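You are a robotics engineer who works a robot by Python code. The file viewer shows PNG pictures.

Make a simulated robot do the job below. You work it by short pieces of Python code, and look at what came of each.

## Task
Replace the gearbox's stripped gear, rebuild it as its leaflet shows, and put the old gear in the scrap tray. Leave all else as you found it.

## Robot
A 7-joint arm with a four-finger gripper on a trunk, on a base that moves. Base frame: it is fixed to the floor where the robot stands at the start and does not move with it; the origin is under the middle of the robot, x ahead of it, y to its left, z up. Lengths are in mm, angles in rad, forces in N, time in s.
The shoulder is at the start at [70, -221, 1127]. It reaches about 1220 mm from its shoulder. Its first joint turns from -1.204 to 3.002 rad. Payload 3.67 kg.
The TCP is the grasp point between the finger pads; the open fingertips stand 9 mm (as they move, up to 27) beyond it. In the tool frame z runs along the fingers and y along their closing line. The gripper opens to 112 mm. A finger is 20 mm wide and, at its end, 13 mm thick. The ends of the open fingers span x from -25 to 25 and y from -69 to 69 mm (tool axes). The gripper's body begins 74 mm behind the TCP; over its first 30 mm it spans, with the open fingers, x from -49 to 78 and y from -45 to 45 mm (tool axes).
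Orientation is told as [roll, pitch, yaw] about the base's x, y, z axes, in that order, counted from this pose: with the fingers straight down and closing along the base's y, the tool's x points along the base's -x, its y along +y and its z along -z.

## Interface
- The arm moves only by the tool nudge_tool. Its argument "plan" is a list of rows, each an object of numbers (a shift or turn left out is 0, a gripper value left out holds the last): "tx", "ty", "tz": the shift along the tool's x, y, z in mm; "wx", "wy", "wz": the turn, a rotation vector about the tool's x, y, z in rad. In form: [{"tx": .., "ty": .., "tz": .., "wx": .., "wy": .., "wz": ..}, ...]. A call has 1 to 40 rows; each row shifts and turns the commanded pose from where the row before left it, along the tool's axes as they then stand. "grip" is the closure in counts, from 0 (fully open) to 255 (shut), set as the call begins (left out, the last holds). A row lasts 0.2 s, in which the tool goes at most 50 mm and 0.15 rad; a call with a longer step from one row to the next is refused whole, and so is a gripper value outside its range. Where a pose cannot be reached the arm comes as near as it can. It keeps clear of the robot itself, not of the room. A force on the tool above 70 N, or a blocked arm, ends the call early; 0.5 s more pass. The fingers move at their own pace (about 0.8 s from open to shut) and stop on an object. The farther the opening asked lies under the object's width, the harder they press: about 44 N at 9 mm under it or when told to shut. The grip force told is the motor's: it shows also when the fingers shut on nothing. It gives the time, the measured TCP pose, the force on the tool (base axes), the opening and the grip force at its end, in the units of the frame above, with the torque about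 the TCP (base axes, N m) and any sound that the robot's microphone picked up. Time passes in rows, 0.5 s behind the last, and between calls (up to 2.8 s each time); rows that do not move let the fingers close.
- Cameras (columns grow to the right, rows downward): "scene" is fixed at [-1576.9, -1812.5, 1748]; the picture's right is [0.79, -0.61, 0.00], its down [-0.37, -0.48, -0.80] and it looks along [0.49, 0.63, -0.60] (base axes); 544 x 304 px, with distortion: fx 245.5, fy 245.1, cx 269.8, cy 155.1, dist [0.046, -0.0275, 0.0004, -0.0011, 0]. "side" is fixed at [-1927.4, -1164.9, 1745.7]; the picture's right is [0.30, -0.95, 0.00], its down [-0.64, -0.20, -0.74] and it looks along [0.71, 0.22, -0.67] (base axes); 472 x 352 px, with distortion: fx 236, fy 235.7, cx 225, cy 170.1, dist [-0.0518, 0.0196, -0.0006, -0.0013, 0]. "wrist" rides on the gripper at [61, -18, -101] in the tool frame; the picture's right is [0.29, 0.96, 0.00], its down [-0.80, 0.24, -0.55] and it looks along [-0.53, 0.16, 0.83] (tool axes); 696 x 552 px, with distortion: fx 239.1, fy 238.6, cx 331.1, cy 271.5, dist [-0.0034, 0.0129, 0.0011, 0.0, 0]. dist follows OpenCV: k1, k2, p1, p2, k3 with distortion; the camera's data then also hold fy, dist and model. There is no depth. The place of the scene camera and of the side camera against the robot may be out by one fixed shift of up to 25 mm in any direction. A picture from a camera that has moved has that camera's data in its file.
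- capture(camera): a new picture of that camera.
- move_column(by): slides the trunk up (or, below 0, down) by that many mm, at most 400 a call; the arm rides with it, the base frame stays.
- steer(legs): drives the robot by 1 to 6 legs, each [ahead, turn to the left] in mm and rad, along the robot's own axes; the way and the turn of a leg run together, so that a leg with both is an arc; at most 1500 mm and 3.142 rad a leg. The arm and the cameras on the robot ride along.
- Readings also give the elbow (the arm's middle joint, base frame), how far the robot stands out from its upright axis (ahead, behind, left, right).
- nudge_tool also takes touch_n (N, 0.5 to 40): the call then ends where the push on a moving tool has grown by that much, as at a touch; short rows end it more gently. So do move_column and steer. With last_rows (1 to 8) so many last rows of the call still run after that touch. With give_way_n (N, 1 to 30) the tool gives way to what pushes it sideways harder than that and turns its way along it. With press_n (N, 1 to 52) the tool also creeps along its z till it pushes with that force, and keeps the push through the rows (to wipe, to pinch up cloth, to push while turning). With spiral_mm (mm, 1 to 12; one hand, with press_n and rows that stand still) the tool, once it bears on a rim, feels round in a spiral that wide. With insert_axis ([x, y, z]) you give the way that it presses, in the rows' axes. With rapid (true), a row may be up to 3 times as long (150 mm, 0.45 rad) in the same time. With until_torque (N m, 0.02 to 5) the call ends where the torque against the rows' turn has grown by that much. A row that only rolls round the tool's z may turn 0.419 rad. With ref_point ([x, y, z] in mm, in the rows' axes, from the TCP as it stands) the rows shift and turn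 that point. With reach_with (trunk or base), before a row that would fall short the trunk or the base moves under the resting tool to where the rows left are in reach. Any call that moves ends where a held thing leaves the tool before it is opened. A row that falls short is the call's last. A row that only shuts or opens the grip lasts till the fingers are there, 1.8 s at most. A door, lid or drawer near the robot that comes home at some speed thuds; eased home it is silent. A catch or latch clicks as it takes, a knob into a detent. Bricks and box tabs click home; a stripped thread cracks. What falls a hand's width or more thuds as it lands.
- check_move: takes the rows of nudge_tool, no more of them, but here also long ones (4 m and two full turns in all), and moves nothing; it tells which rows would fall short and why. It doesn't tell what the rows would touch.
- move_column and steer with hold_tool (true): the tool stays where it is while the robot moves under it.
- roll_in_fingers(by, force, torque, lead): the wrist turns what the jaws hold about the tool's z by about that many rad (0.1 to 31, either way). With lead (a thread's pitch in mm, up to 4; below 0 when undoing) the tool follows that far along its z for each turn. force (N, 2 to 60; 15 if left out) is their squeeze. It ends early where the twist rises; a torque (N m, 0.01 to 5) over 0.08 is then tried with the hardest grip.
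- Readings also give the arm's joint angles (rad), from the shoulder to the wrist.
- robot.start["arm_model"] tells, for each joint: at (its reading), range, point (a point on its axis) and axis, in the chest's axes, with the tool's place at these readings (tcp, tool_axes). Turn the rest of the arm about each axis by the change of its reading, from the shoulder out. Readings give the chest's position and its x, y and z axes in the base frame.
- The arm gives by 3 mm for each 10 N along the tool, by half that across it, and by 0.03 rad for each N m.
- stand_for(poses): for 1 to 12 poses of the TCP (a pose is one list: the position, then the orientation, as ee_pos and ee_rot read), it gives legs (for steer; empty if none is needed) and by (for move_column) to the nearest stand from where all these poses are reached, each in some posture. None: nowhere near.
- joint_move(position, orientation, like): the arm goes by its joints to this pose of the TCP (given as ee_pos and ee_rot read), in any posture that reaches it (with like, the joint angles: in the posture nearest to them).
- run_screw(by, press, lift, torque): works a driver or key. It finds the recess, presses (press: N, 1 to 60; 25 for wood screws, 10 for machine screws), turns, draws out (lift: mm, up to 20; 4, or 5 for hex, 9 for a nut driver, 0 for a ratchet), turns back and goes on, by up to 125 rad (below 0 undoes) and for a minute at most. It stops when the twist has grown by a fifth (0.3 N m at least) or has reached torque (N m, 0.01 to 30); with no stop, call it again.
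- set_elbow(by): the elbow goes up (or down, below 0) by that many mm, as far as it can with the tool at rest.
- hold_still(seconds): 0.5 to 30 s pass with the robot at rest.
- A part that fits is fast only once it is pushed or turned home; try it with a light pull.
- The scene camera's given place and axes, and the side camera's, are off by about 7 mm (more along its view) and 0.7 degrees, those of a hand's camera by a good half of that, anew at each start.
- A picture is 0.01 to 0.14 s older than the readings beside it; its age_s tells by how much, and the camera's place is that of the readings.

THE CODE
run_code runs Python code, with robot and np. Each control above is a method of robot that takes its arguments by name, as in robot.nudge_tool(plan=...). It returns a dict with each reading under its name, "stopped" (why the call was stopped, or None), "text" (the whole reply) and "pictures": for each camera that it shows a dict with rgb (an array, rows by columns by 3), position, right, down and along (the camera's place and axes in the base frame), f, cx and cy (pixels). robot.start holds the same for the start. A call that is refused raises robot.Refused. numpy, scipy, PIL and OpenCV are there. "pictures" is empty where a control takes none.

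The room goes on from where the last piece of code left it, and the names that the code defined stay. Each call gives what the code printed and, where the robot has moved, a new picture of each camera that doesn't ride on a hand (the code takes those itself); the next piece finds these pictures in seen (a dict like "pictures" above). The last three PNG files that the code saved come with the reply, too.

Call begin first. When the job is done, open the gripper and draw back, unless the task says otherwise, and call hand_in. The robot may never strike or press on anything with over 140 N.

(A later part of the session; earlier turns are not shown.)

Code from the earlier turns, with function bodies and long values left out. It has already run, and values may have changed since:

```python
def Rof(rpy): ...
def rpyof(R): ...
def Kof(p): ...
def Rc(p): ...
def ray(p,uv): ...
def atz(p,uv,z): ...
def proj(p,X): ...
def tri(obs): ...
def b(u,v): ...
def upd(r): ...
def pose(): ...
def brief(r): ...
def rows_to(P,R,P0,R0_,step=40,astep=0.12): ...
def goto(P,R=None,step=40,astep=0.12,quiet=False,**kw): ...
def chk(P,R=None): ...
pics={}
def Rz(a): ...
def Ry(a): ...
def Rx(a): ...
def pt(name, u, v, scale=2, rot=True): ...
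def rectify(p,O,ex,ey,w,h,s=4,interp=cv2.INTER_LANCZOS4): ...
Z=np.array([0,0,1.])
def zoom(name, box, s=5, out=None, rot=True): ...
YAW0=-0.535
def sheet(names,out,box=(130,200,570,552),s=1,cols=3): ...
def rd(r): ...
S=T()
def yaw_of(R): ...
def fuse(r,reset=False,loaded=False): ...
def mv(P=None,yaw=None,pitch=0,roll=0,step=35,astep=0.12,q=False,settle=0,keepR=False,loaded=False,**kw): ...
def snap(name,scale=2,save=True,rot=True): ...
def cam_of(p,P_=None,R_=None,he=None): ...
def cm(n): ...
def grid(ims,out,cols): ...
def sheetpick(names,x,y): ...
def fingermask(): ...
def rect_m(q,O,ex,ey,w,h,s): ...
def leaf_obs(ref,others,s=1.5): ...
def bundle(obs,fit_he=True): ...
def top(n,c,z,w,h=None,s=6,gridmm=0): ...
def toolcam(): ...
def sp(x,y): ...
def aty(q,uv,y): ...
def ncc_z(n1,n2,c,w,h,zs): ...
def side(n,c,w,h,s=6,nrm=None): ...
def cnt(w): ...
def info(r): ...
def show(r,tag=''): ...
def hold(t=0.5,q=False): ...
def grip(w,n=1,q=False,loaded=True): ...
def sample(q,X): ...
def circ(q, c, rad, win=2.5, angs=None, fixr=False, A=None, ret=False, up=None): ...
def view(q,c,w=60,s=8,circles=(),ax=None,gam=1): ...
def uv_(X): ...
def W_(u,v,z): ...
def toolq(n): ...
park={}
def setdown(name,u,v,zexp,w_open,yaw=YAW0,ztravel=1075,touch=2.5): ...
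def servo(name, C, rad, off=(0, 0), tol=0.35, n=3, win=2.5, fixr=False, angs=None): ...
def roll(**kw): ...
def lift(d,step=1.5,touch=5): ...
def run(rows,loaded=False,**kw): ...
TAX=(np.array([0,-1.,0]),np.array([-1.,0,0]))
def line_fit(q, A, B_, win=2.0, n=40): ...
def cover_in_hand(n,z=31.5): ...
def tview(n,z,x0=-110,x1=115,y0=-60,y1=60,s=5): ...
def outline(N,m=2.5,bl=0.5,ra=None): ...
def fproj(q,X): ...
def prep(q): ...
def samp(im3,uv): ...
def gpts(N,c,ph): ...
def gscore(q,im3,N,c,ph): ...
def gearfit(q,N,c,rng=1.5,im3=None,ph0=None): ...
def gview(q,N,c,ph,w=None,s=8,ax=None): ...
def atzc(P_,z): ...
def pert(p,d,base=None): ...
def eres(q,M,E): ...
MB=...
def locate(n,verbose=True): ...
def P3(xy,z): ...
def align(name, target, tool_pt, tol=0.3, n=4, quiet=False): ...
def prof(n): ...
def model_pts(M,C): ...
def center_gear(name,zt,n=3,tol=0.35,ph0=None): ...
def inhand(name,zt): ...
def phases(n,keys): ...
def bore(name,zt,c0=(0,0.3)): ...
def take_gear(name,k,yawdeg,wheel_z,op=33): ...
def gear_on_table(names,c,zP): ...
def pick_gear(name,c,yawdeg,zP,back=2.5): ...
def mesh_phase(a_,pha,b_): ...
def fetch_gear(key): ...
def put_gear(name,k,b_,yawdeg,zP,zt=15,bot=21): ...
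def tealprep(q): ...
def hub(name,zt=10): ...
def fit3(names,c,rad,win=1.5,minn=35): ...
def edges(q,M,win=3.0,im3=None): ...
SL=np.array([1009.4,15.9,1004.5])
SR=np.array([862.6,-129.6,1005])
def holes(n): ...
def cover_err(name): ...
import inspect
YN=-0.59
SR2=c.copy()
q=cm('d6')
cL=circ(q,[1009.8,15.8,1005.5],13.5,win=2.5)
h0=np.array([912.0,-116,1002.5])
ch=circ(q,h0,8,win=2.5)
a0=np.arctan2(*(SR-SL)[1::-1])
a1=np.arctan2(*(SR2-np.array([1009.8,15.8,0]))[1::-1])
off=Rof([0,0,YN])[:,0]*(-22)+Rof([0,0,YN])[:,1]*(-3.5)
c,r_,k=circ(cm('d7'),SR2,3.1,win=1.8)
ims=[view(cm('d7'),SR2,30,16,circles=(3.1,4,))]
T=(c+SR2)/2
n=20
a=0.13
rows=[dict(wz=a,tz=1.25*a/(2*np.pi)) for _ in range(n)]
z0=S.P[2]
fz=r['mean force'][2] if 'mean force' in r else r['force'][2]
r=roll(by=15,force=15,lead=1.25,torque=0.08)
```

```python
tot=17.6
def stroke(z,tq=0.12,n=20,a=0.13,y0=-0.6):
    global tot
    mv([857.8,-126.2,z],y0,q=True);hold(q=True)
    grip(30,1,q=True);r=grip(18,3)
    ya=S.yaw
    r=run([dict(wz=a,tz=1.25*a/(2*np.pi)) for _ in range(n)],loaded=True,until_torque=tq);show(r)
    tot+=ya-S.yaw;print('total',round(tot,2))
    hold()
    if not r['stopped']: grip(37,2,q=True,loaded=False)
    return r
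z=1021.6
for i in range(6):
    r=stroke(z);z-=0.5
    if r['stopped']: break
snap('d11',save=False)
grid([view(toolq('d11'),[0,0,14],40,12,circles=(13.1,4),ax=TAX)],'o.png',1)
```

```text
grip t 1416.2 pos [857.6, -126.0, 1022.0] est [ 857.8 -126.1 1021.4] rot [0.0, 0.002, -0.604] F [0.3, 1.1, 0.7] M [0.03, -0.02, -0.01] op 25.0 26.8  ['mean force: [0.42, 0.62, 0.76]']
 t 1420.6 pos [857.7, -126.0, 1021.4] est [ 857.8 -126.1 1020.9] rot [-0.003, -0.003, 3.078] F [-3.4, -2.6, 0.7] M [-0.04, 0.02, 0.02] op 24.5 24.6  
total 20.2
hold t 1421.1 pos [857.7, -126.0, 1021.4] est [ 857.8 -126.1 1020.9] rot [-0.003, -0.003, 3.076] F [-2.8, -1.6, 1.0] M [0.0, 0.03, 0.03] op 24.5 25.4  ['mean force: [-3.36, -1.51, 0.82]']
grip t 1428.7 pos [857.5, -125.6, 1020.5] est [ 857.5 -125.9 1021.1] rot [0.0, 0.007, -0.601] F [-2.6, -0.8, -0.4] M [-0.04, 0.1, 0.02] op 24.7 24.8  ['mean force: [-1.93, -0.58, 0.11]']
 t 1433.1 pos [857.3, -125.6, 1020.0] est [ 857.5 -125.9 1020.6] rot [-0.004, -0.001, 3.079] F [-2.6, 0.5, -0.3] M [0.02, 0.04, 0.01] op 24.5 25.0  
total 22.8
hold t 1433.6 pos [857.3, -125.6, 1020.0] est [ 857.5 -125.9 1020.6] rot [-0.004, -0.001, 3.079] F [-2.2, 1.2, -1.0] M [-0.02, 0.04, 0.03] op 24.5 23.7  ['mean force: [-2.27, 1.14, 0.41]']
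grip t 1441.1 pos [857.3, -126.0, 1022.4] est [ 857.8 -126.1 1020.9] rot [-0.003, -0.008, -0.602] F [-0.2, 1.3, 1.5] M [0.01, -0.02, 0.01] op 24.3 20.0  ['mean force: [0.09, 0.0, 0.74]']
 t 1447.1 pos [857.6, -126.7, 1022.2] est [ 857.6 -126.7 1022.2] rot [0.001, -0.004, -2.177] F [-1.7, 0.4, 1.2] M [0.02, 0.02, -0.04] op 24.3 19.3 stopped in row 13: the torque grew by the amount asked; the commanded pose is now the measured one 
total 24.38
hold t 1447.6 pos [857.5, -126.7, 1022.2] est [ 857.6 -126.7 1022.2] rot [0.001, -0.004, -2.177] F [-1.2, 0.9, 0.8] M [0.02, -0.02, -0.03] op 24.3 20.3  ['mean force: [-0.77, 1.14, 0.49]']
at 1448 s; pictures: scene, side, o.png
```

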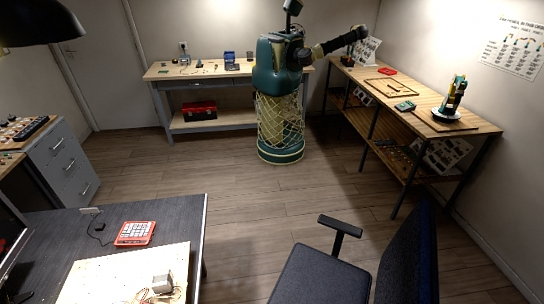

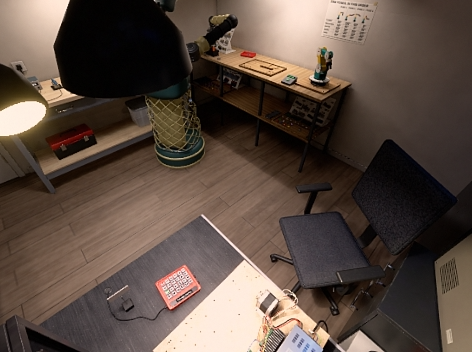

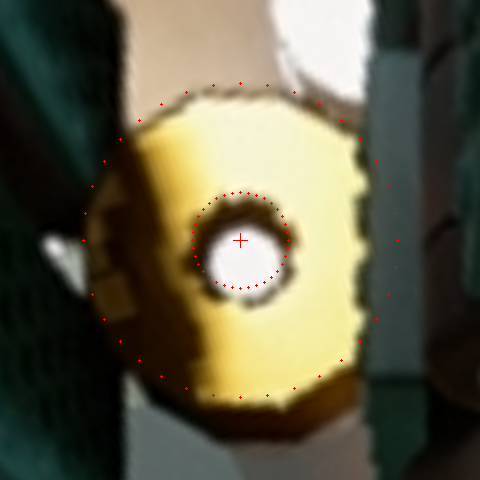

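```python
mv(S.P+[-0.1,0.1,-0.4],keepR=True,loaded=True,q=True)
for i in range(12):
    ya=S.yaw
    r=run([dict(wz=0.05,tz=0.01)]*3,loaded=True,until_torque=0.3)
    tot+=ya-S.yaw
    r2=hold(q=True)
    print(round(tot,2),r['stopped'],r['moment'],r2['moment'],r2['force'],r2['ee_rot'][2],round(S.yaw,3),r2['opening'],info(r))
    if r['stopped'] or abs(r2['moment'][2])>0.22: break
```

```text
24.53 None [-0.01, -0.04, 0.13] [-0.04, -0.03, 0.08] [2.4, 0.2, 1.9] -2.327 -2.327 24.3 []
24.68 None [-0.03, 0.03, 0.13] [-0.06, 0.01, 0.06] [-1.9, -1.6, 0.0] -2.477 -2.477 24.3 []
24.83 None [-0.04, 0.01, 0.17] [-0.04, -0.03, 0.06] [-0.3, 1.8, -0.4] -2.623 -2.627 24.3 []
24.98 None [-0.06, -0.01, 0.21] [-0.05, -0.03, 0.06] [-0.5, 1.0, 1.5] -2.775 -2.777 23.7 []
25.13 None [0.01, 0.02, 0.21] [0.04, 0.04, 0.11] [-2.1, -1.0, 0.6] -2.923 -2.927 23.7 []
25.28 None [-0.02, 0.0, 0.13] [-0.01, -0.04, 0.05] [-1.1, 2.5, 0.2] -3.073 -3.077 23.7 []
25.43 None [-0.01, 0.0, 0.21] [0.02, 0.01, 0.11] [0.0, 0.9, 0.9] 3.059 -3.227 23.8 []
25.58 None [-0.06, 0.02, 0.16] [-0.02, 0.07, 0.11] [-3.6, -1.0, 0.5] 2.907 -3.377 23.8 []
25.73 None [0.0, 0.03, 0.24] [-0.02, 0.01, 0.12] [-0.4, 1.8, 1.3] 2.757 -3.527 23.8 []
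25.88 None [0.0, 0.02, 0.24] [0.0, 0.05, 0.12] [-1.3, 1.7, 0.4] 2.611 -3.677 23.8 []
26.03 None [-0.04, 0.01, 0.26] [0.0, -0.03, 0.14] [2.9, -0.3, 0.5] 2.46 -3.827 23.8 []
26.18 None [0.02, 0.02, 0.31] [-0.01, 0.05, 0.12] [-0.4, 1.5, 0.8] 2.317 -3.977 23.8 []
at 1466 s; pictures: scene, side
```

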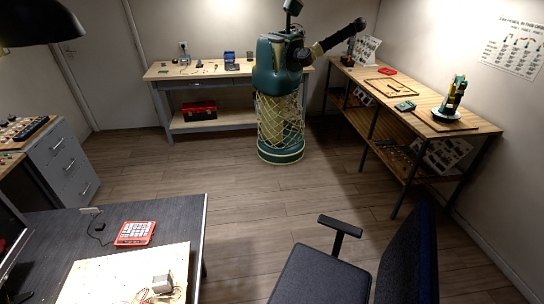

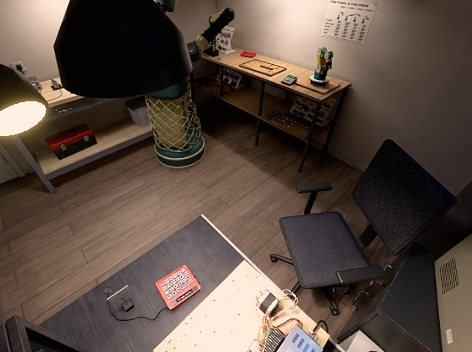

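```python
grip(37,2,q=True,loaded=False)
mv([857.6,-126.1,1020.3],-0.6,q=True);hold(1,q=True)
snap('d12',save=False)
grip(30,1,q=True);r=grip(15,3)
for i in range(24):
    ya=S.yaw
    r=run([dict(wz=0.05,tz=0.01)]*3,loaded=True,until_torque=0.4)
    tot+=ya-S.yaw
    r2=hold(q=True)
    print(round(tot,2),r['stopped'],r['moment'],r2['moment'],r2['force'],r2['ee_rot'][2],round(S.yaw,3),r2['opening'],info(r))
    if r['stopped'] or abs(r['moment'][2])>0.5 or np.linalg.norm(r2['force'])>12: break
snap('d13',save=False)
grid([view(toolq(n),[0,0,14.5],40,12,circles=(13.1,4),ax=TAX) for n in ('d12','d13')],'o.png',2)
```

```text
grip t 1475.6 pos [856.7, -125.8, 1022.3] est [ 856.9 -125.6 1020.8] rot [-0.001, 0.004, -0.605] F [-0.7, 1.6, 0.8] M [0.14, -0.07, -0.04] op 24.0 34.5  ['mean force: [0.13, 0.58, 0.08]']
26.33 None [-0.03, -0.04, 0.25] [-0.01, -0.02, 0.12] [2.6, 0.4, 1.6] -0.741 -0.75 23.7 []
26.48 None [0.1, 0.11, 0.25] [-0.02, -0.06, 0.08] [-0.3, 2.0, 0.1] -0.895 -0.9 23.9 []
26.63 None [0.06, -0.01, 0.3] [0.0, 0.03, 0.15] [-0.9, 0.7, 0.6] -1.037 -1.05 23.9 []
26.78 None [0.01, 0.01, 0.35] [0.0, -0.04, 0.16] [-0.3, 1.2, 1.0] -1.191 -1.2 23.9 []
26.93 None [0.03, -0.03, 0.41] [0.06, -0.02, 0.22] [-1.5, 0.6, -0.2] -1.347 -1.35 24.3 []
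27.08 None [0.01, -0.04, 0.4] [0.01, 0.03, 0.2] [-0.8, 2.0, 1.1] -1.496 -1.5 24.3 []
27.23 None [-0.01, 0.0, 0.48] [0.02, 0.05, 0.18] [-0.5, 2.0, 0.6] -1.641 -1.65 24.3 []
27.3 stopped in row 3: the torque grew by the amount asked; the commanded pose is now the measured one [0.06, 0.02, 0.08] [0.01, 0.02, 0.05] [0.0, 1.7, 1.7] -1.722 -1.722 24.3 []
at 1489 s; pictures: scene, side, o.png
```

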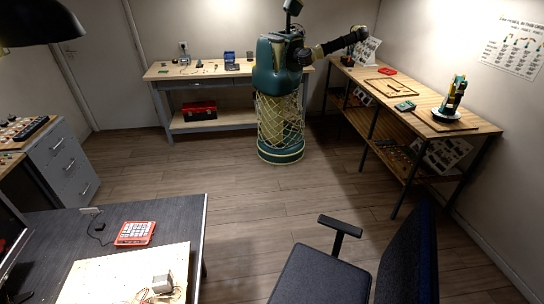

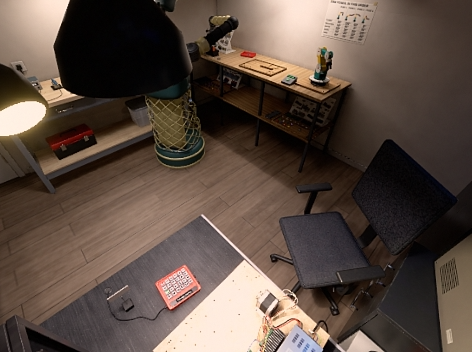

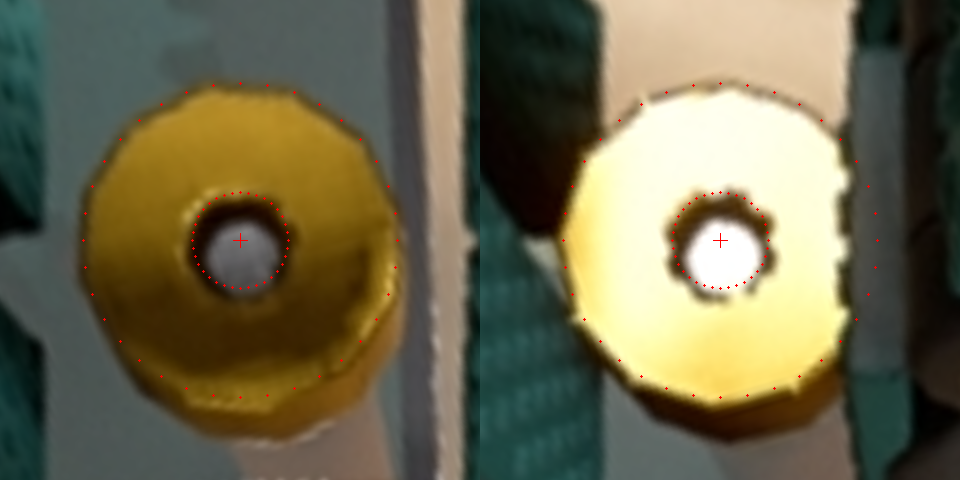

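```python
grip(37,2,q=True,loaded=False)
mv(S.P+Z*14,keepR=True,step=4,q=True)
mv([S.P[0],S.P[1],1050],keepR=True,step=10,q=True)
grip(51,1,q=True,loaded=False)
HUB=np.array([911.1,-116.3,1002.5])
mv([HUB[0],HUB[1],1050],0,q=True,step=10)
mv([HUB[0],HUB[1],1036],0,q=True,step=7)
hold(1.5);snap('e1')
ch=circ(cm('e1'),HUB,8,win=2.5);print(ch,circ(cm('e1'),ch[0],3.1,win=1.5))
H1=ch[0]
ims=[view(cm('e1'),H1,50,10,circles=(8,3.1,19.5))]
mv([S.P[0],S.P[1],1075],keepR=True,q=True,step=20)
p=park['pul']['P']
mv([p[0],p[1],1075],YAW0,q=True,step=30)
mv([p[0],p[1],925],YAW0,q=True,step=30)
hold(1,q=True)
c=servo('e2',[p[0],p[1],876],19.5,win=3,n=1)
ims.append(view(cm('e2'),c,50,10,circles=(19.5,)))
grid(ims,'o.png',2)
```

```text
hold t 1498.5 pos [912.1, -116.4, 1035.9] est [ 911.3 -116.3 1036. ] rot [0.001, 0.002, -0.005] F [-0.2, -0.5, 0.4] M [0.02, -0.01, 0.01] op 50.9 0.0  ['mean force: [-0.06, -0.15, -0.07]']
(array([ 908.869, -116.015, 1002.5  ]), np.float64(7.730273957215151), 59) (array([ 908.906, -115.958, 1002.5  ]), np.float64(3.090991999208491), 72)
servo [ 793.37 -211.14  876.  ] 19.74 64 err [-0.36  0.14]
at 1504 s; pictures: scene, side, e1.png, o.png
```

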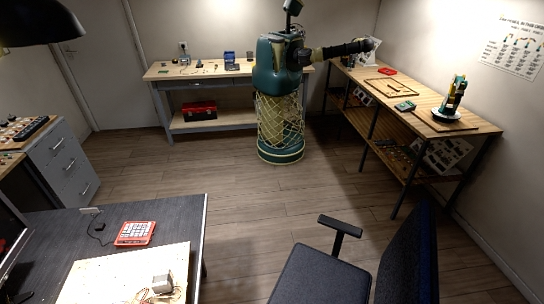

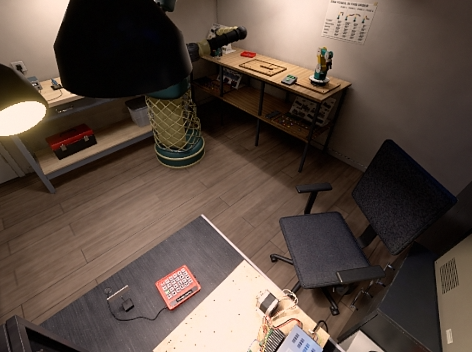

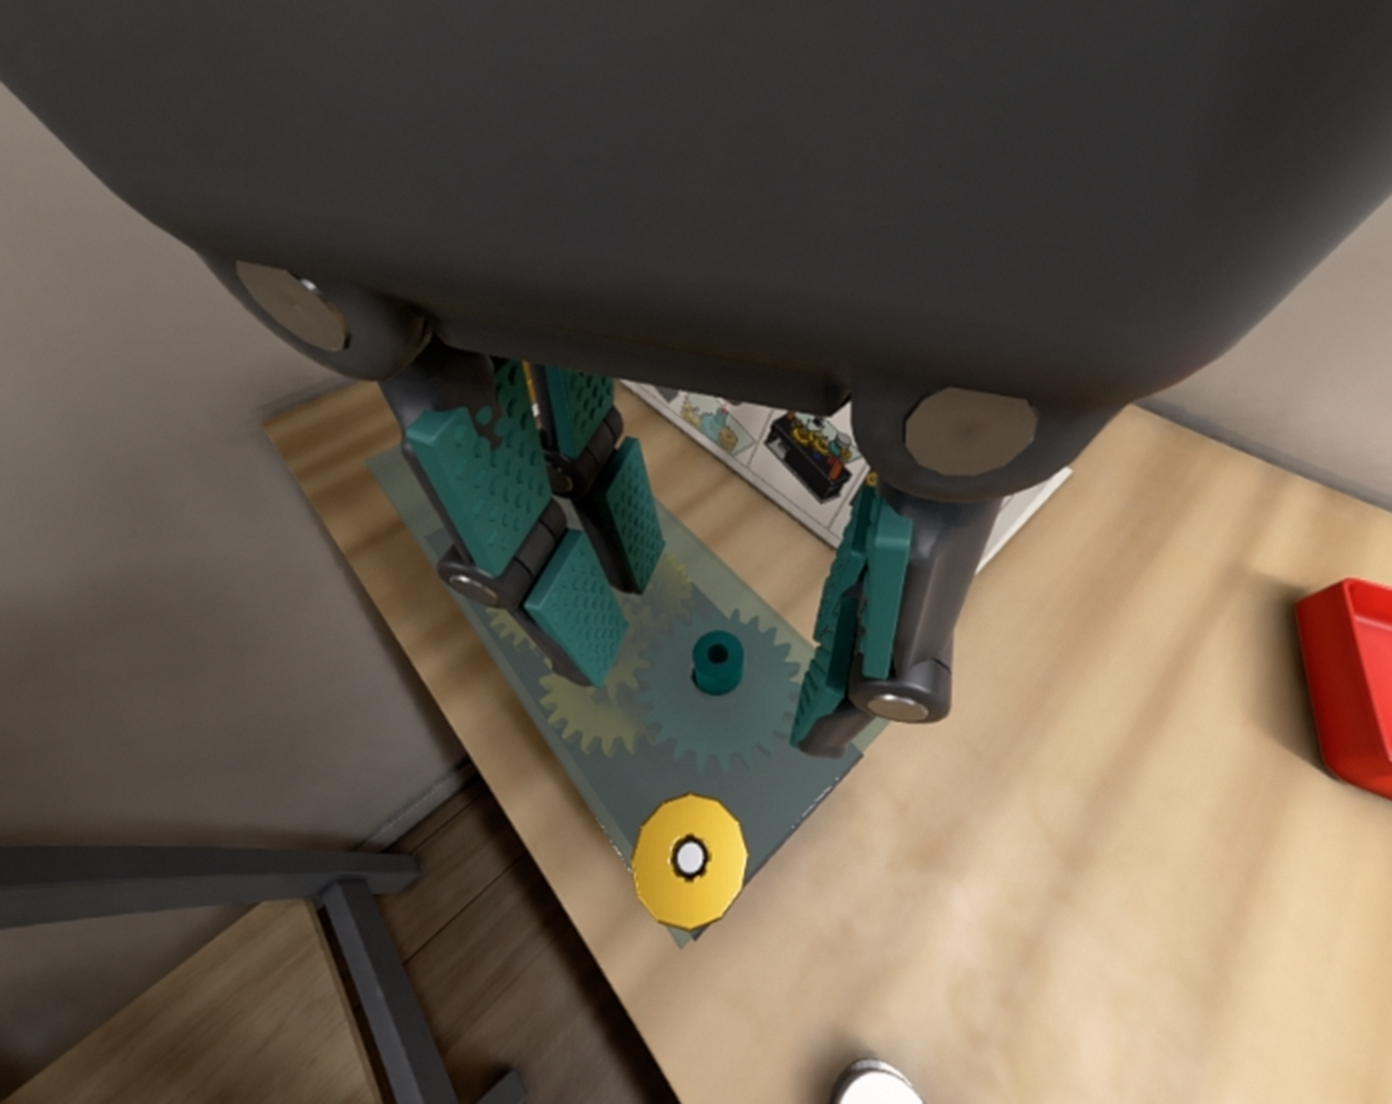

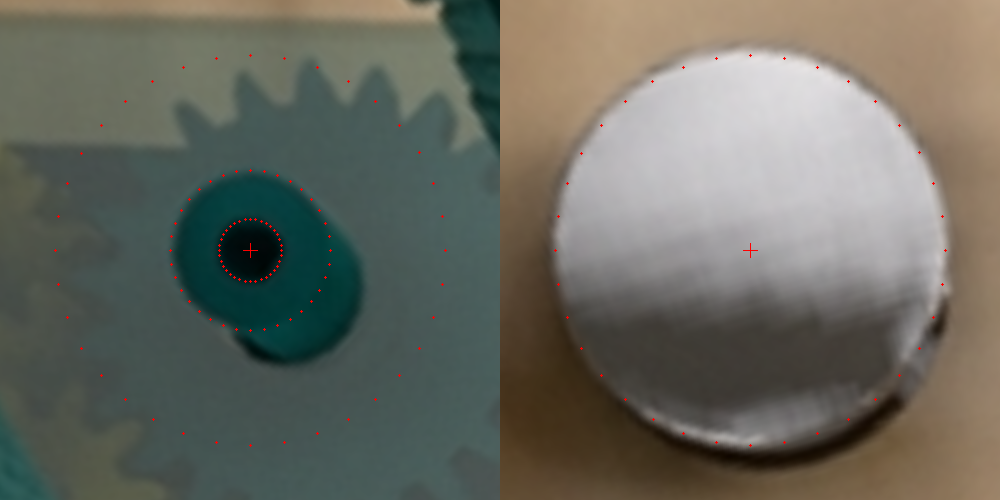

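```python
for z in (996,998,1000,1002.5):
    out=[]
    for n,c0 in (('d6',(911.1,-116.3)),('d10',(910.5,-116)),('e1',(908.9+(1002.5-z)*0.45,-116))):
        c1,r1,k=circ(cm(n),[c0[0],c0[1],z],8,win=2.5);c2,r2,k2=circ(cm(n),c1,3.15,win=1.2)
        out.append((c2[:2].round(2),round(r1,2),round(r2,2)))
    print(z,out)
for n in ('d10','e1','d12'):
    print(n,circ(cm(n),[857.5,-126,1005.5 if n!='d10' else 1007.5],13.5,win=2.5))
for n in ('p0','p1','p2','p3','p4','p5','pul_down'):
    print(n,pics[n]['est'][0].round(1),pics[n]['tcp'][0],rpyof(pics[n]['est'][1]).round(3))
```

```text
996 [(array([ 910.17, -117.43]), np.float64(8.29), np.float64(3.35)), (array([ 909.98, -116.78]), np.float64(8.22), np.float64(3.38)), (array([ 911.42, -115.02]), np.float64(8.1), np.float64(3.24))]
998 [(array([ 910.47, -117.09]), np.float64(8.2), np.float64(3.31)), (array([ 910.09, -116.79]), np.float64(8.09), np.float64(3.32)), (array([ 910.65, -115.31]), np.float64(7.99), np.float64(3.19))]
1000 [(array([ 910.77, -116.76]), np.float64(8.11), np.float64(3.27)), (array([ 910.19, -116.79]), np.float64(7.96), np.float64(3.28)), (array([ 909.87, -115.6 ]), np.float64(7.88), np.float64(3.15))]
1002.5 [(array([ 911.15, -116.34]), np.float64(8.0), np.float64(3.23)), (array([ 910.4, -116.8]), np.float64(7.8), np.float64(3.27)), (array([ 908.91, -115.96]), np.float64(7.73), np.float64(3.09))]
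d10 (array([ 857.249, -126.154, 1007.5  ]), np.float64(13.666954201870944), 50)
e1 (array([ 856.717, -125.206, 1005.5  ]), np.float64(13.201473731305958), 63)
d12 (array([ 856.574, -124.954, 1005.5  ]), np.float64(13.364389411165963), 53)
p0 [ 915.1 -118.7 1039.7] [ 914.3 -118.9 1038.9] [ 0. -0.  0.]
p1 [ 916.7 -118.1 1013.9] [ 916.8 -118.6 1013.8] [-0.  0.  0.]
p2 [ 915.7 -117.8 1014. ] [ 914.6 -117.6 1014. ] [ 0.  0. -0.]
p3 [ 915.7 -117.8 1026. ] [ 915.9 -117.1 1026.1] [ 0.  0. -0.]
p4 [ 915.8 -117.9 1033.9] [ 916.2 -118.2 1033.6] [-0.  0.  0.]
p5 [ 915.8 -117.9 1070. ] [ 915.9 -117.7 1070.3] [ 0.  0. -0.]
pul_down [ 793.8 -211.3  887.1] [ 793.8 -211.2  887. ] [ 0.     0.    -0.535]
at 1504 s; pictures: none, as the robot has not moved
```

```python
HUB=np.array([910.4,-116.3,999.])
mv([c[0],c[1],905],YAW0,q=True,step=8)
c=servo('e3',c,19.5,win=2.5,n=2)
r=mv([S.P[0],S.P[1],888.3],keepR=True,step=1.5,touch_n=3)
grip(43,2);r=grip(30,3)
assert 36<r['opening']<40
mv(S.P+Z*10,keepR=True,step=3,q=True)
mv(S.P+Z*30,keepR=True,step=15,q=True)
hold()
snap('e4')
q=toolq('e4')
for z in (11,12,13):
    print(z,circ(q,[0,0,z],19.5,win=1.5),circ(toolq('p5'),[0,0,z],19.5,win=1.5))
grid([view(q,[0,0,12.3],56,9,circles=(19.5,),ax=TAX),view(toolq('p5'),[0,0,11],56,9,circles=(19.5,),ax=TAX)],'o.png',2)
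```

```text
servo [ 792.08 -211.14  876.  ] 19.51 59 err [-1.52  0.  ]
servo [ 792.01 -210.74  876.  ] 19.55 60 err [-0.23  0.58]
 t 1509.6 pos [791.9, -211.8, 889.4] est [ 792.2 -211.4  888.4] rot [-0.003, 0.0, -0.532] F [0.0, -0.5, -0.4] M [0.02, 0.0, -0.03] op 50.9 0.0  
grip t 1511.0 pos [791.8, -211.6, 888.2] est [ 792.2 -211.4  888.4] rot [-0.003, 0.0, -0.532] F [-1.1, 0.6, -0.7] M [0.0, 0.01, 0.0] op 43.2 0.1  ['mean force: [-0.12, -0.09, -0.04]']
grip t 1512.2 pos [792.1, -212.6, 888.8] est [ 792.2 -211.4  888.4] rot [-0.001, 0.001, -0.532] F [0.0, 1.0, 1.5] M [0.02, -0.04, 0.02] op 38.5 25.8  ['mean force: [-0.18, 0.3, 0.51]']
hold t 1514.6 pos [791.6, -213.3, 929.5] est [ 792.2 -211.7  928.5] rot [-0.001, 0.001, -0.532] F [0.4, -0.2, -0.3] M [0.0, -0.01, -0.02] op 38.5 26.3  ['mean force: [-0.06, 0.04, -0.22]']
11 (array([ 0.603,  0.044, 11.   ]), np.float64(19.100846767607553), 54) (array([-0.889,  0.277, 11.   ]), np.float64(19.48476655969386), 54)
12 (array([ 0.126,  0.189, 12.   ]), np.float64(19.27118621171187), 54) (array([-1.38 ,  0.451, 12.   ]), np.float64(19.658543762728282), 54)
13 (array([-0.35 ,  0.371, 13.   ]), np.float64(19.43594376469044), 54) (array([-1.873,  0.671, 13.   ]), np.float64(19.835068448282854), 56)
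at 1515 s; pictures: scene, side, e4.png, o.png
```

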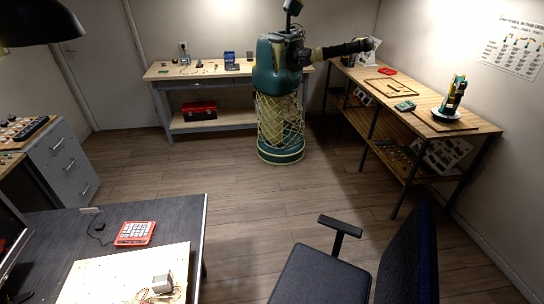

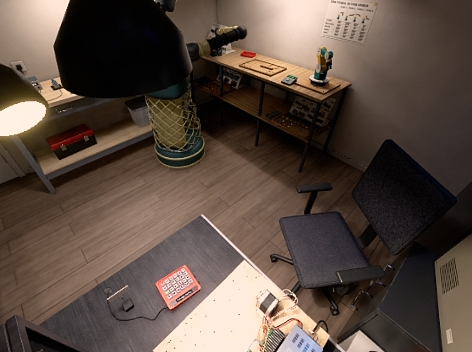

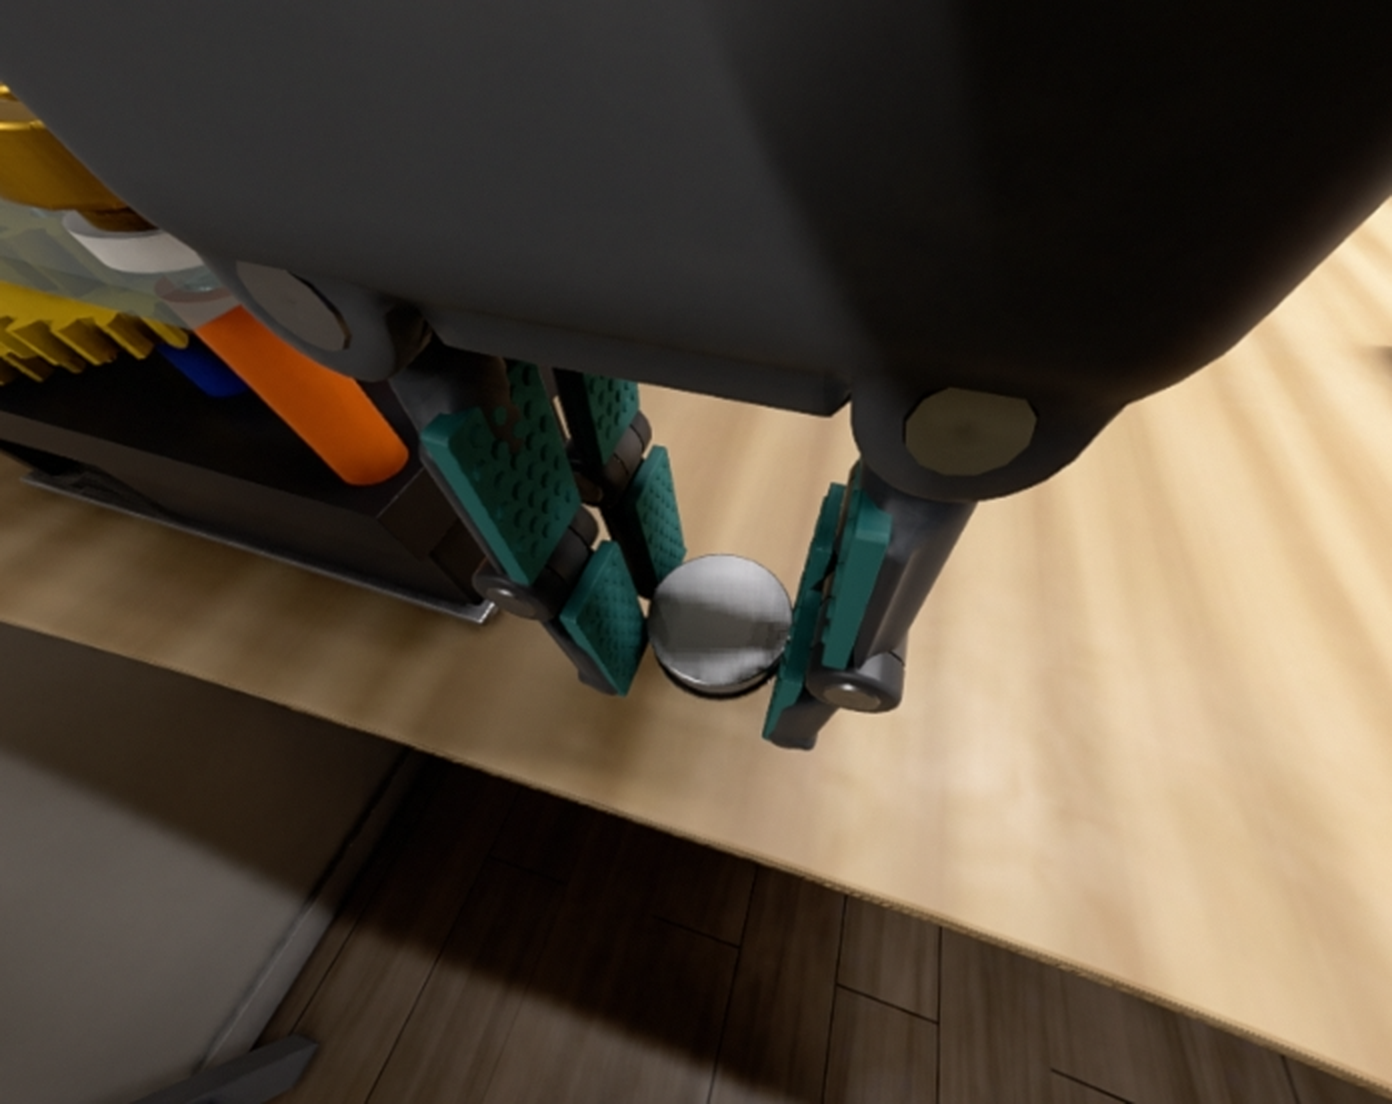

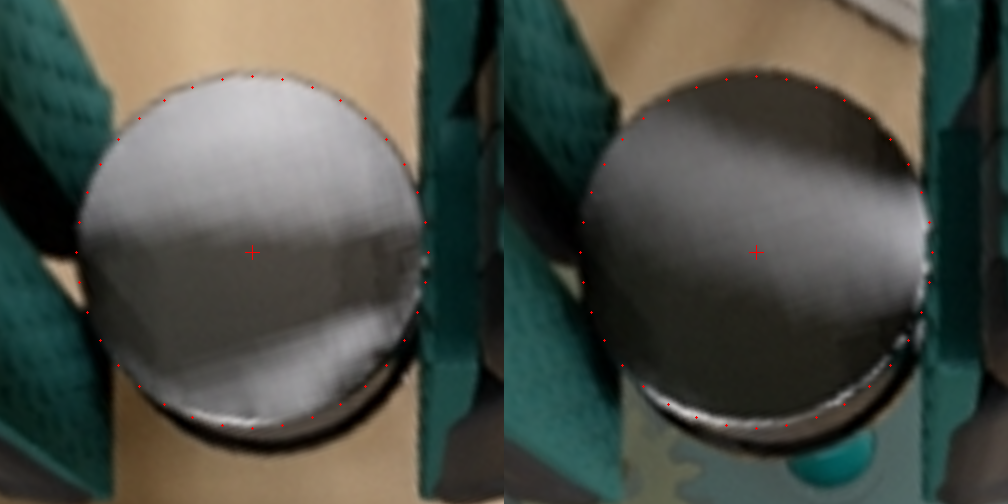

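```python
mv([S.P[0],S.P[1],1075],keepR=True,q=True,step=25)
mv([HUB[0]+31,HUB[1]-3,1075],0,q=True,step=25)
mv([HUB[0]+31,HUB[1]-3,1036],0,q=True,step=10)
hold(1.5);snap('e5',save=False)
q=cm('e5')
c1,r1,k=circ(q,HUB,8,win=2.5);c2=circ(q,c1,3.15,win=1.2);print('hub',c1,r1,c2)
cn=circ(q,[856.7,-125.5,1005.5],13.3,win=2.5);print('nut',cn,'d',c2[0]-cn[0])
ims=[view(q,c2[0],50,10,circles=(8,3.1))]
T=(c2[0]+HUB)/2
mv([T[0]-0.2,T[1]-0.3,1036],0,q=True,step=5)
hold(1,q=True)
mv([T[0]-0.2,T[1]-0.3,1029],0,q=True,step=2)
hold(1.5);snap('e6')
q=cm('e6')
cn=circ(q,[856.7,-125.5,1005.5],13.3,win=2.5);print('nut',cn,circ(q,cn[0]-Z*1.5,3.1,win=1.2))
cn1=circ(cm('e1'),[856.7,-125.5,1005.5],13.3,win=2.5);print('nut e1',cn1,circ(cm('e1'),cn1[0]-Z*1.5,3.1,win=1.2),circ(cm('e1'),[910.3,-115.5,999],3.1,win=1.2))
ims.append(view(q,cn[0],50,10,circles=(13.1,3.1)))
grid(ims,'o.png',2)
```

```text
hold t 1521.1 pos [941.3, -121.2, 1034.2] est [ 941.4 -119.5 1035.8] rot [0.003, -0.006, 0.001] F [0.4, 0.3, 0.3] M [-0.02, 0.0, 0.01] op 38.5 26.3  ['mean force: [0.01, -0.08, -0.43]']
hub [ 909.148 -114.951  999.   ] 9.235810186794719 (array([ 910.595, -114.257,  999.   ]), np.float64(3.285479568881381), 72)
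nut (array([ 856.831, -123.604, 1005.5  ]), np.float64(13.645624846754782), 52) d [53.765  9.347 -6.5  ]
hold t 1526.7 pos [910.1, -114.0, 1029.6] est [ 910.3 -115.4 1029. ] rot [0.003, -0.005, 0.002] F [0.6, -0.2, 0.7] M [0.0, -0.02, 0.0] op 38.5 25.9  ['mean force: [-0.25, 0.08, -0.3]']
nut (array([ 856.042, -126.357, 1005.5  ]), np.float64(13.282184622006378), 66) (array([ 856.135, -126.361, 1004.   ]), np.float64(3.0804076838352112), 72)
nut e1 (array([ 856.739, -125.22 , 1005.5  ]), np.float64(13.189270185593383), 66) (array([ 856.844, -125.236, 1004.   ]), np.float64(3.0580542999373996), 72) (array([ 910.263, -115.457,  999.   ]), np.float64(3.169320504327891), 72)
at 1527 s; pictures: scene, side, e6.png, o.png
```

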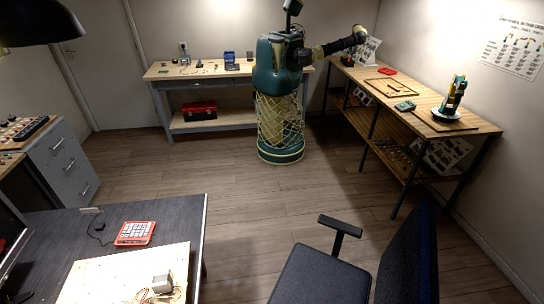

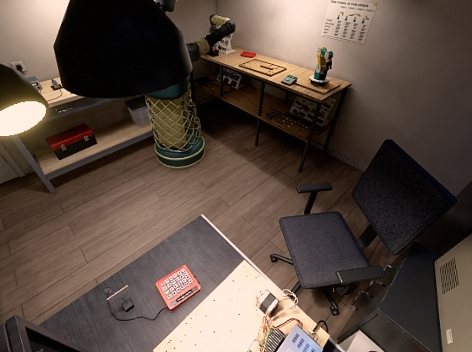

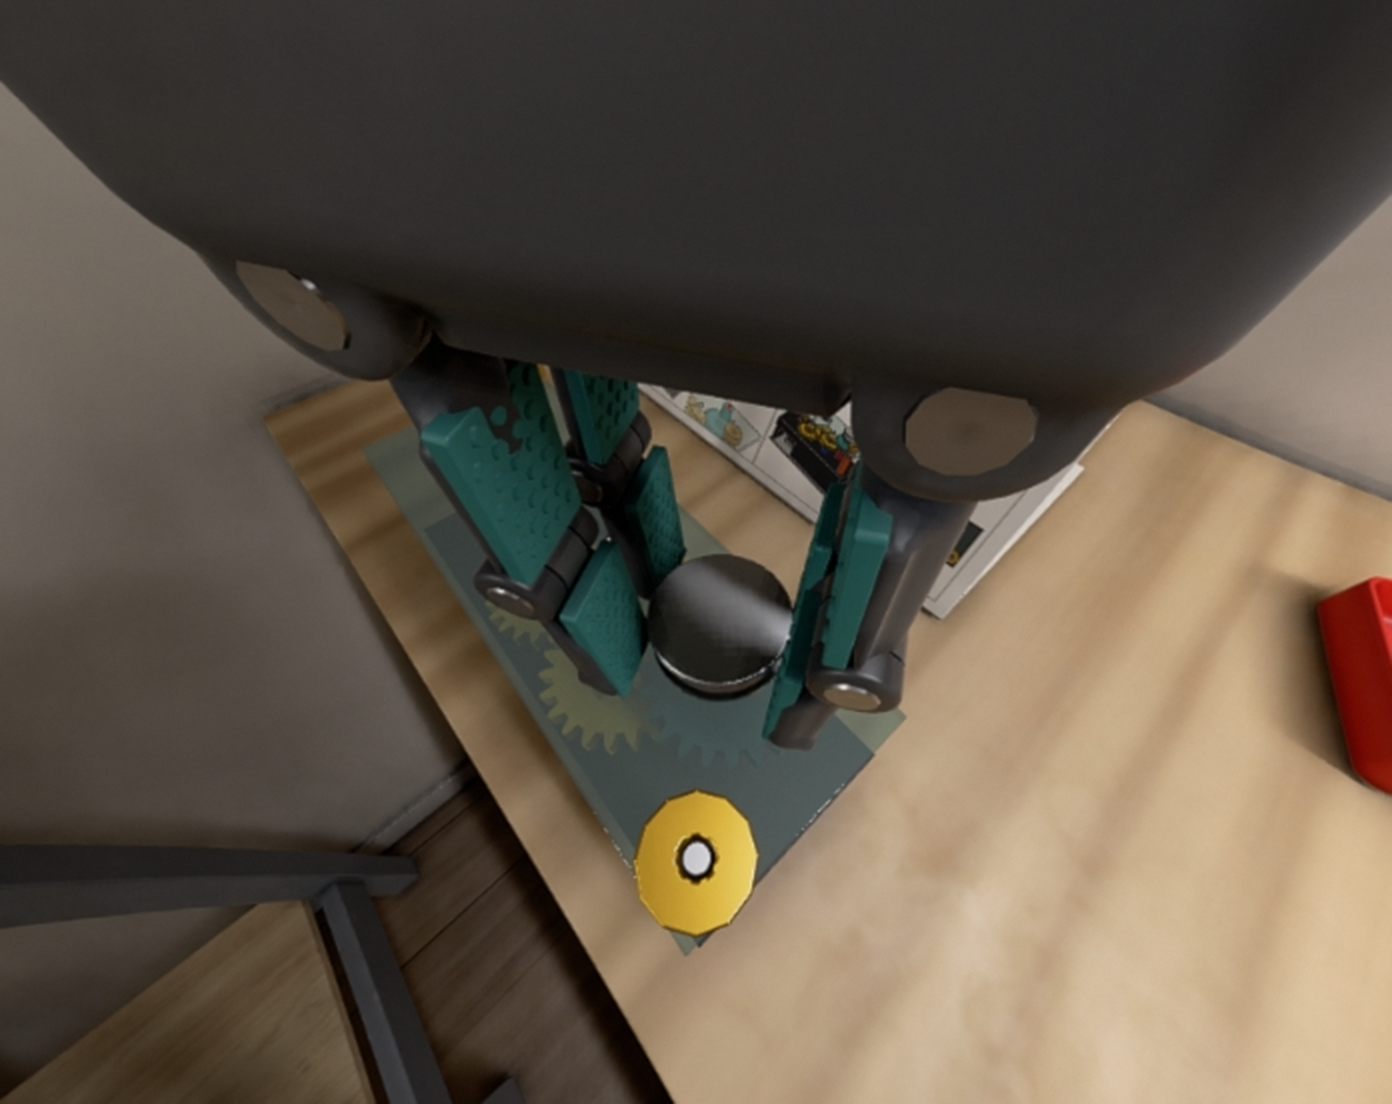

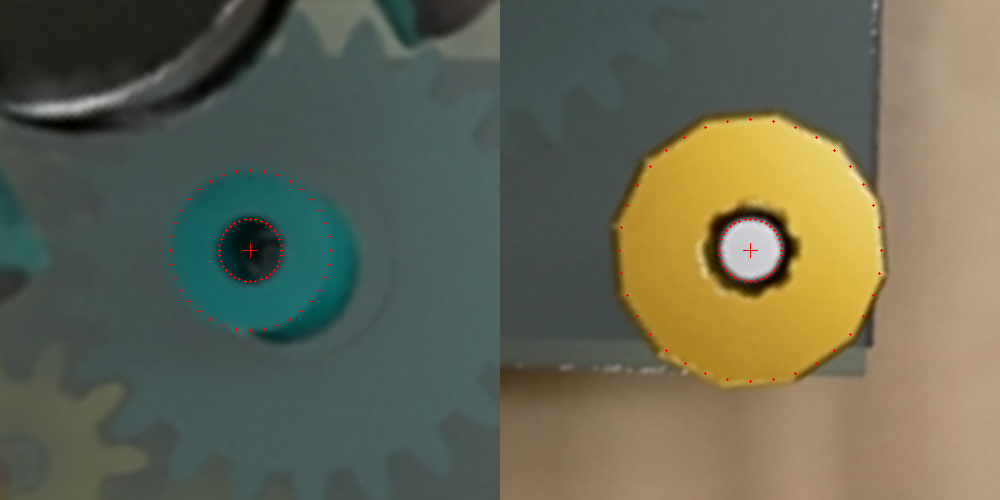

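```python
def huberr(n):
    hold(1,q=True);snap(n,save=False);q=cm(n)
    cn=circ(q,[856.5,-125.8,1005.5],13.3,win=2.5);st=circ(q,cn[0]-Z*1.5,3.1,win=1.2)[0]
    e=st[:2]+[53.5,9.6]-(S.P+S.R@[-0.2,0.3,26])[:2];print('err',e.round(2));return np.r_[e,0]
e=np.array([-0.8,-1.6,0])
for i in range(4):
    mv(S.P+e*0.85,keepR=True,q=True)
    e=huberr('e7')
    if np.linalg.norm(e)<0.4:break
r=mv([S.P[0],S.P[1],1014],keepR=True,step=0.6,touch_n=3)
print(r['text'][-300:])
hold();e=huberr('e8')
grid([view(toolq('e8'),[0,0,12.5],56,9,circles=(19.5,),ax=TAX)],'o.png',1)
```

```text
err [-0.66  0.26]
err [0.56 0.16]
err [0.54 0.16]
err [-0.03  0.82]
 t 1538.2 pos [910.1, -115.8, 1017.3] est [ 910.1 -116.1 1017.3] rot [-0.003, 0.0, 0.002] F [-3.0, -1.2, 0.9] M [-0.02, 0.11, -0.04] op 38.5 26.5 stopped in row 24: TOUCH ['heard: snap']
6.0, 280.0, 300.0, 512.0]
chest position: [0.1, 0.2, 1129.0]
chest axes: [[1.0, -0.0001, 0.0], [0.0001, 1.0, 0.0004], [0.0, -0.0004, 1.0]]
heard: snap
stopped in row 24: the force on the tool changed by as much as was asked; the commanded pose now lies on the row's line, as far along as the tool got
hold t 1538.7 pos [910.1, -115.8, 1017.2] est [ 910.1 -116.1 1017.3] rot [-0.003, 0.0, 0.002] F [-3.1, -1.2, 0.5] M [-0.02, 0.06, -0.03] op 38.5 26.3  ['mean force: [-2.3, -0.68, 1.08]']
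err [ 0.23 -0.3 ]
at 1540 s; pictures: scene, side, o.png
```

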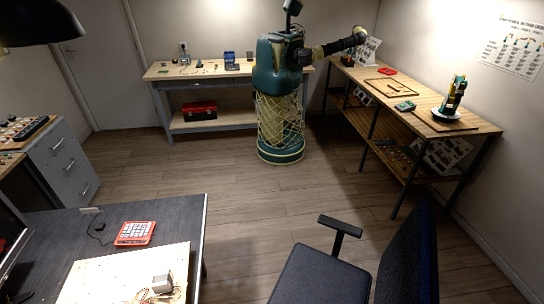

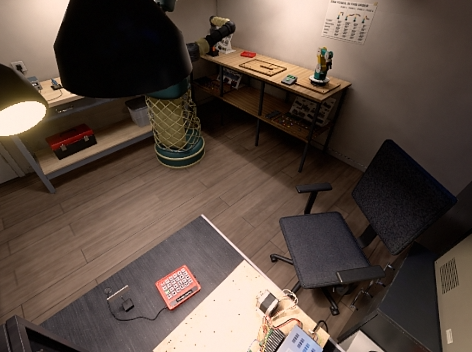

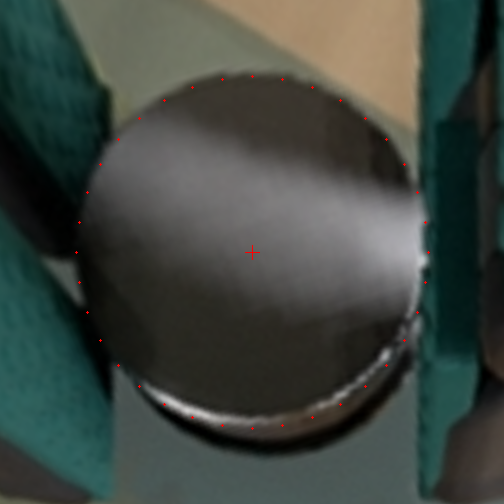

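```python
mv(S.P+[-0.3,-0.1,0],keepR=True,loaded=True,q=True)
for i in range(8):
    r=mv(S.P-Z*0.6,keepR=True,loaded=True,q=True);r2=hold(q=True)
    print(S.P[2].round(2),r2['ee_pos'],r2['mean force'],info(r))
    if r2['mean force'][2]>8:break
for i in range(12):
    r=mv(S.P+Z*0.5,keepR=True,loaded=True,q=True);r2=hold(q=True)
    print(S.P[2].round(2),r2['ee_pos'],r2['mean force'],info(r))
    if r2['mean force'][2]<-2.2:break
snap('e9',save=False)
grid([view(toolq('e9'),[0,0,12.5],56,9,circles=(19.5,),ax=TAX)],'o.png',1)
```

```text
1016.7 [910.1, -115.9, 1017.2] [-0.99, 0.96, 0.65] []
1016.1 [910.0, -116.0, 1017.2] [-0.66, 0.97, 2.78] []
1015.5 [910.0, -116.0, 1017.2] [-0.79, 0.4, 4.47] []
1014.9 [910.0, -116.0, 1017.2] [-0.34, 0.89, 4.34] []
1014.3 [910.0, -116.1, 1017.2] [-0.05, 0.98, 6.18] []
1013.7 [910.0, -116.1, 1017.2] [0.1, 0.87, 5.85] []
1013.1 [909.9, -116.1, 1017.2] [-0.38, 0.68, 5.95] []
1012.5 [909.9, -116.1, 1017.2] [0.11, 0.51, 7.9] []
1013.0 [909.9, -116.1, 1017.2] [0.29, 0.73, 7.85] []
1013.5 [909.9, -116.2, 1017.2] [-0.74, 0.88, 7.92] []
1014.0 [909.9, -116.2, 1017.2] [-0.25, 0.99, 6.1] []
1014.5 [909.9, -116.2, 1017.2] [-0.17, 0.71, 5.89] []
1015.0 [909.9, -116.2, 1017.2] [-0.33, 1.42, 4.44] []
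1015.5 [909.9, -116.3, 1017.2] [-1.19, 0.99, 2.59] []
1016.0 [909.9, -116.3, 1017.2] [-0.35, 1.14, 2.76] []
1016.5 [909.9, -116.3, 1017.2] [-0.65, 1.1, 0.93] []
1017.0 [908.9, -115.6, 1016.3] [-0.86, 0.96, 1.22] []
1017.5 [908.9, -115.6, 1016.3] [-0.88, 1.29, 0.7] []
1018.0 [908.9, -115.7, 1016.6] [-1.31, 1.36, -1.25] []
1018.5 [908.9, -115.7, 1016.7] [-1.55, 0.54, -0.93] []
at 1557 s; pictures: scene, side, o.png
```

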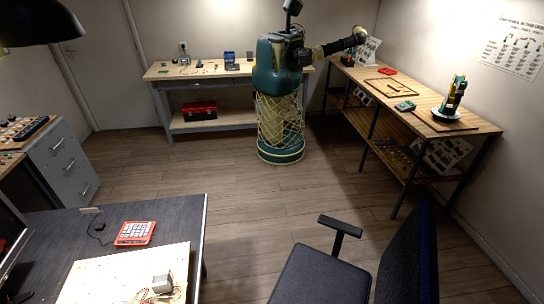

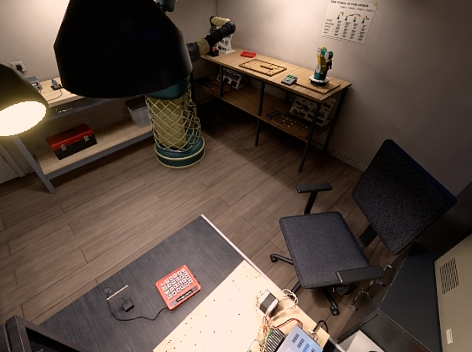

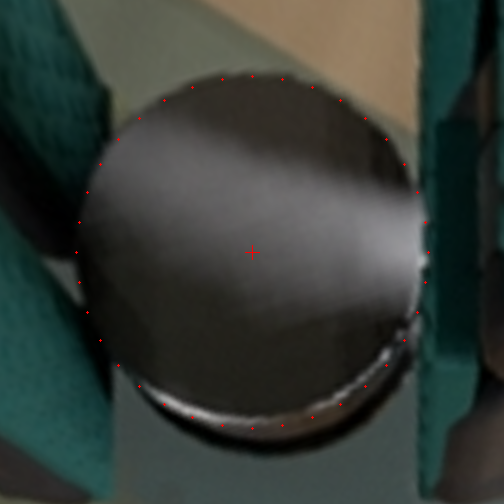

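```python
for i in range(10):
    r=mv(S.P+Z*0.5,keepR=True,loaded=True,q=True);r2=hold(q=True)
    print(S.P[2].round(2),r2['ee_pos'],r2['mean force'],info(r))
    if r2['mean force'][2]<-2.6 or info(r):break
snap('e10',save=False)
r=mv([S.P[0],S.P[1],1015.5],keepR=True,step=0.6,loaded=True);hold()
r=mv([S.P[0],S.P[1],1017.0],keepR=True,step=0.6,loaded=True);hold()
```

```text
1019.0 [909.4, -116.0, 1017.3] [-1.8, 1.02, -1.53] []
1019.5 [909.4, -116.0, 1017.3] [-1.93, 1.2, -3.88] []
 t 1560.1 pos [910.9, -116.5, 1016.5] est [ 909.8 -116.2 1015.5] rot [-0.001, -0.003, 0.002] F [-0.6, 1.0, 4.7] M [0.04, 0.0, 0.0] op 38.5 26.4  
hold t 1560.6 pos [910.9, -116.5, 1016.5] est [ 909.8 -116.2 1015.5] rot [-0.001, -0.003, 0.002] F [0.1, 1.4, 4.8] M [0.03, 0.0, 0.02] op 38.5 26.3  ['mean force: [-0.29, 0.58, 4.09]']
 t 1561.4 pos [910.9, -116.6, 1016.5] est [ 909.8 -116.2 1017. ] rot [-0.001, -0.001, 0.002] F [-1.8, 1.1, 0.4] M [0.05, 0.0, 0.0] op 38.5 26.7  
hold t 1561.9 pos [910.9, -116.6, 1016.5] est [ 909.8 -116.2 1017. ] rot [-0.001, -0.001, 0.002] F [-0.3, 1.5, 1.3] M [0.01, 0.01, -0.01] op 38.5 26.6  ['mean force: [-1.15, 1.2, 0.84]']
at 1562 s; pictures: scene, side
```

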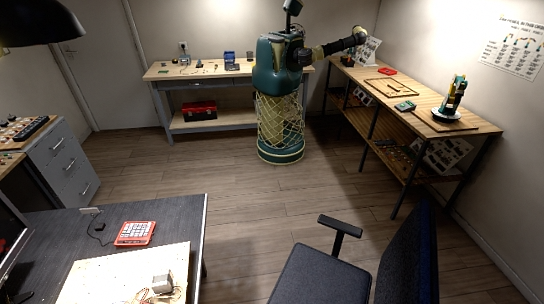

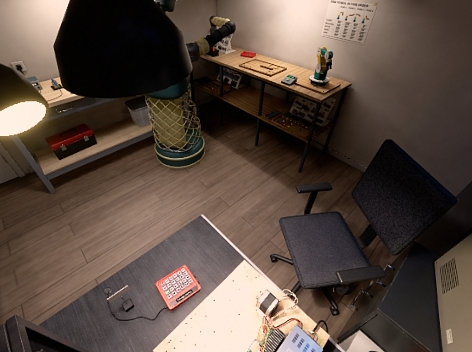

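```python
grip(51,2,loaded=False)
mv(S.P+Z*14,keepR=True,step=4,q=True)
mv([S.P[0],S.P[1],1040],keepR=True,step=10,q=True)
hold(1);snap('z1',save=False)
mv([S.P[0],S.P[1],1110],keepR=True,step=20,q=True)
mv(P3(W_(0,55,0)[:2],1110),YAW0,q=True,step=25)
hold(1);snap('z2')
print(pics['f1']['est'][0],rpyof(pics['f1']['est'][1]),pics['f1']['ja'])
```

```text
grip t 1562.9 pos [909.1, -115.8, 1015.7] est [ 909.7 -116.1 1016.7] rot [-0.001, -0.001, 0.002] F [-0.3, 0.6, -0.6] M [0.01, 0.01, 0.02] op 52.1 0.1  ['mean force: [-0.12, 0.45, 0.04]']
hold t 1565.6 pos [910.7, -116.6, 1038.4] est [ 909.8 -116.2 1039.8] rot [0.0, -0.001, 0.002] F [0.5, 0.4, 1.1] M [0.01, -0.01, -0.01] op 52.1 0.1  ['mean force: [-0.1, -0.05, -0.27]']
hold t 1569.2 pos [979.4, -88.3, 1108.6] est [ 977.6  -88.  1109.9] rot [0.0, 0.0, -0.537] F [0.8, 0.6, 0.2] M [-0.01, 0.0, 0.0] op 52.1 0.1  ['mean force: [-0.01, 0.11, 0.17]']
Traceback (most recent call last):
  File "code119", line 8, in <module>
    print(pics['f1']['est'][0],rpyof(pics['f1']['est'][1]),pics['f1']['ja'])
          ~~~~~~~~~~^^^^^^^
KeyError: 'est'
at 1569 s; pictures: scene, side, z2.png
```

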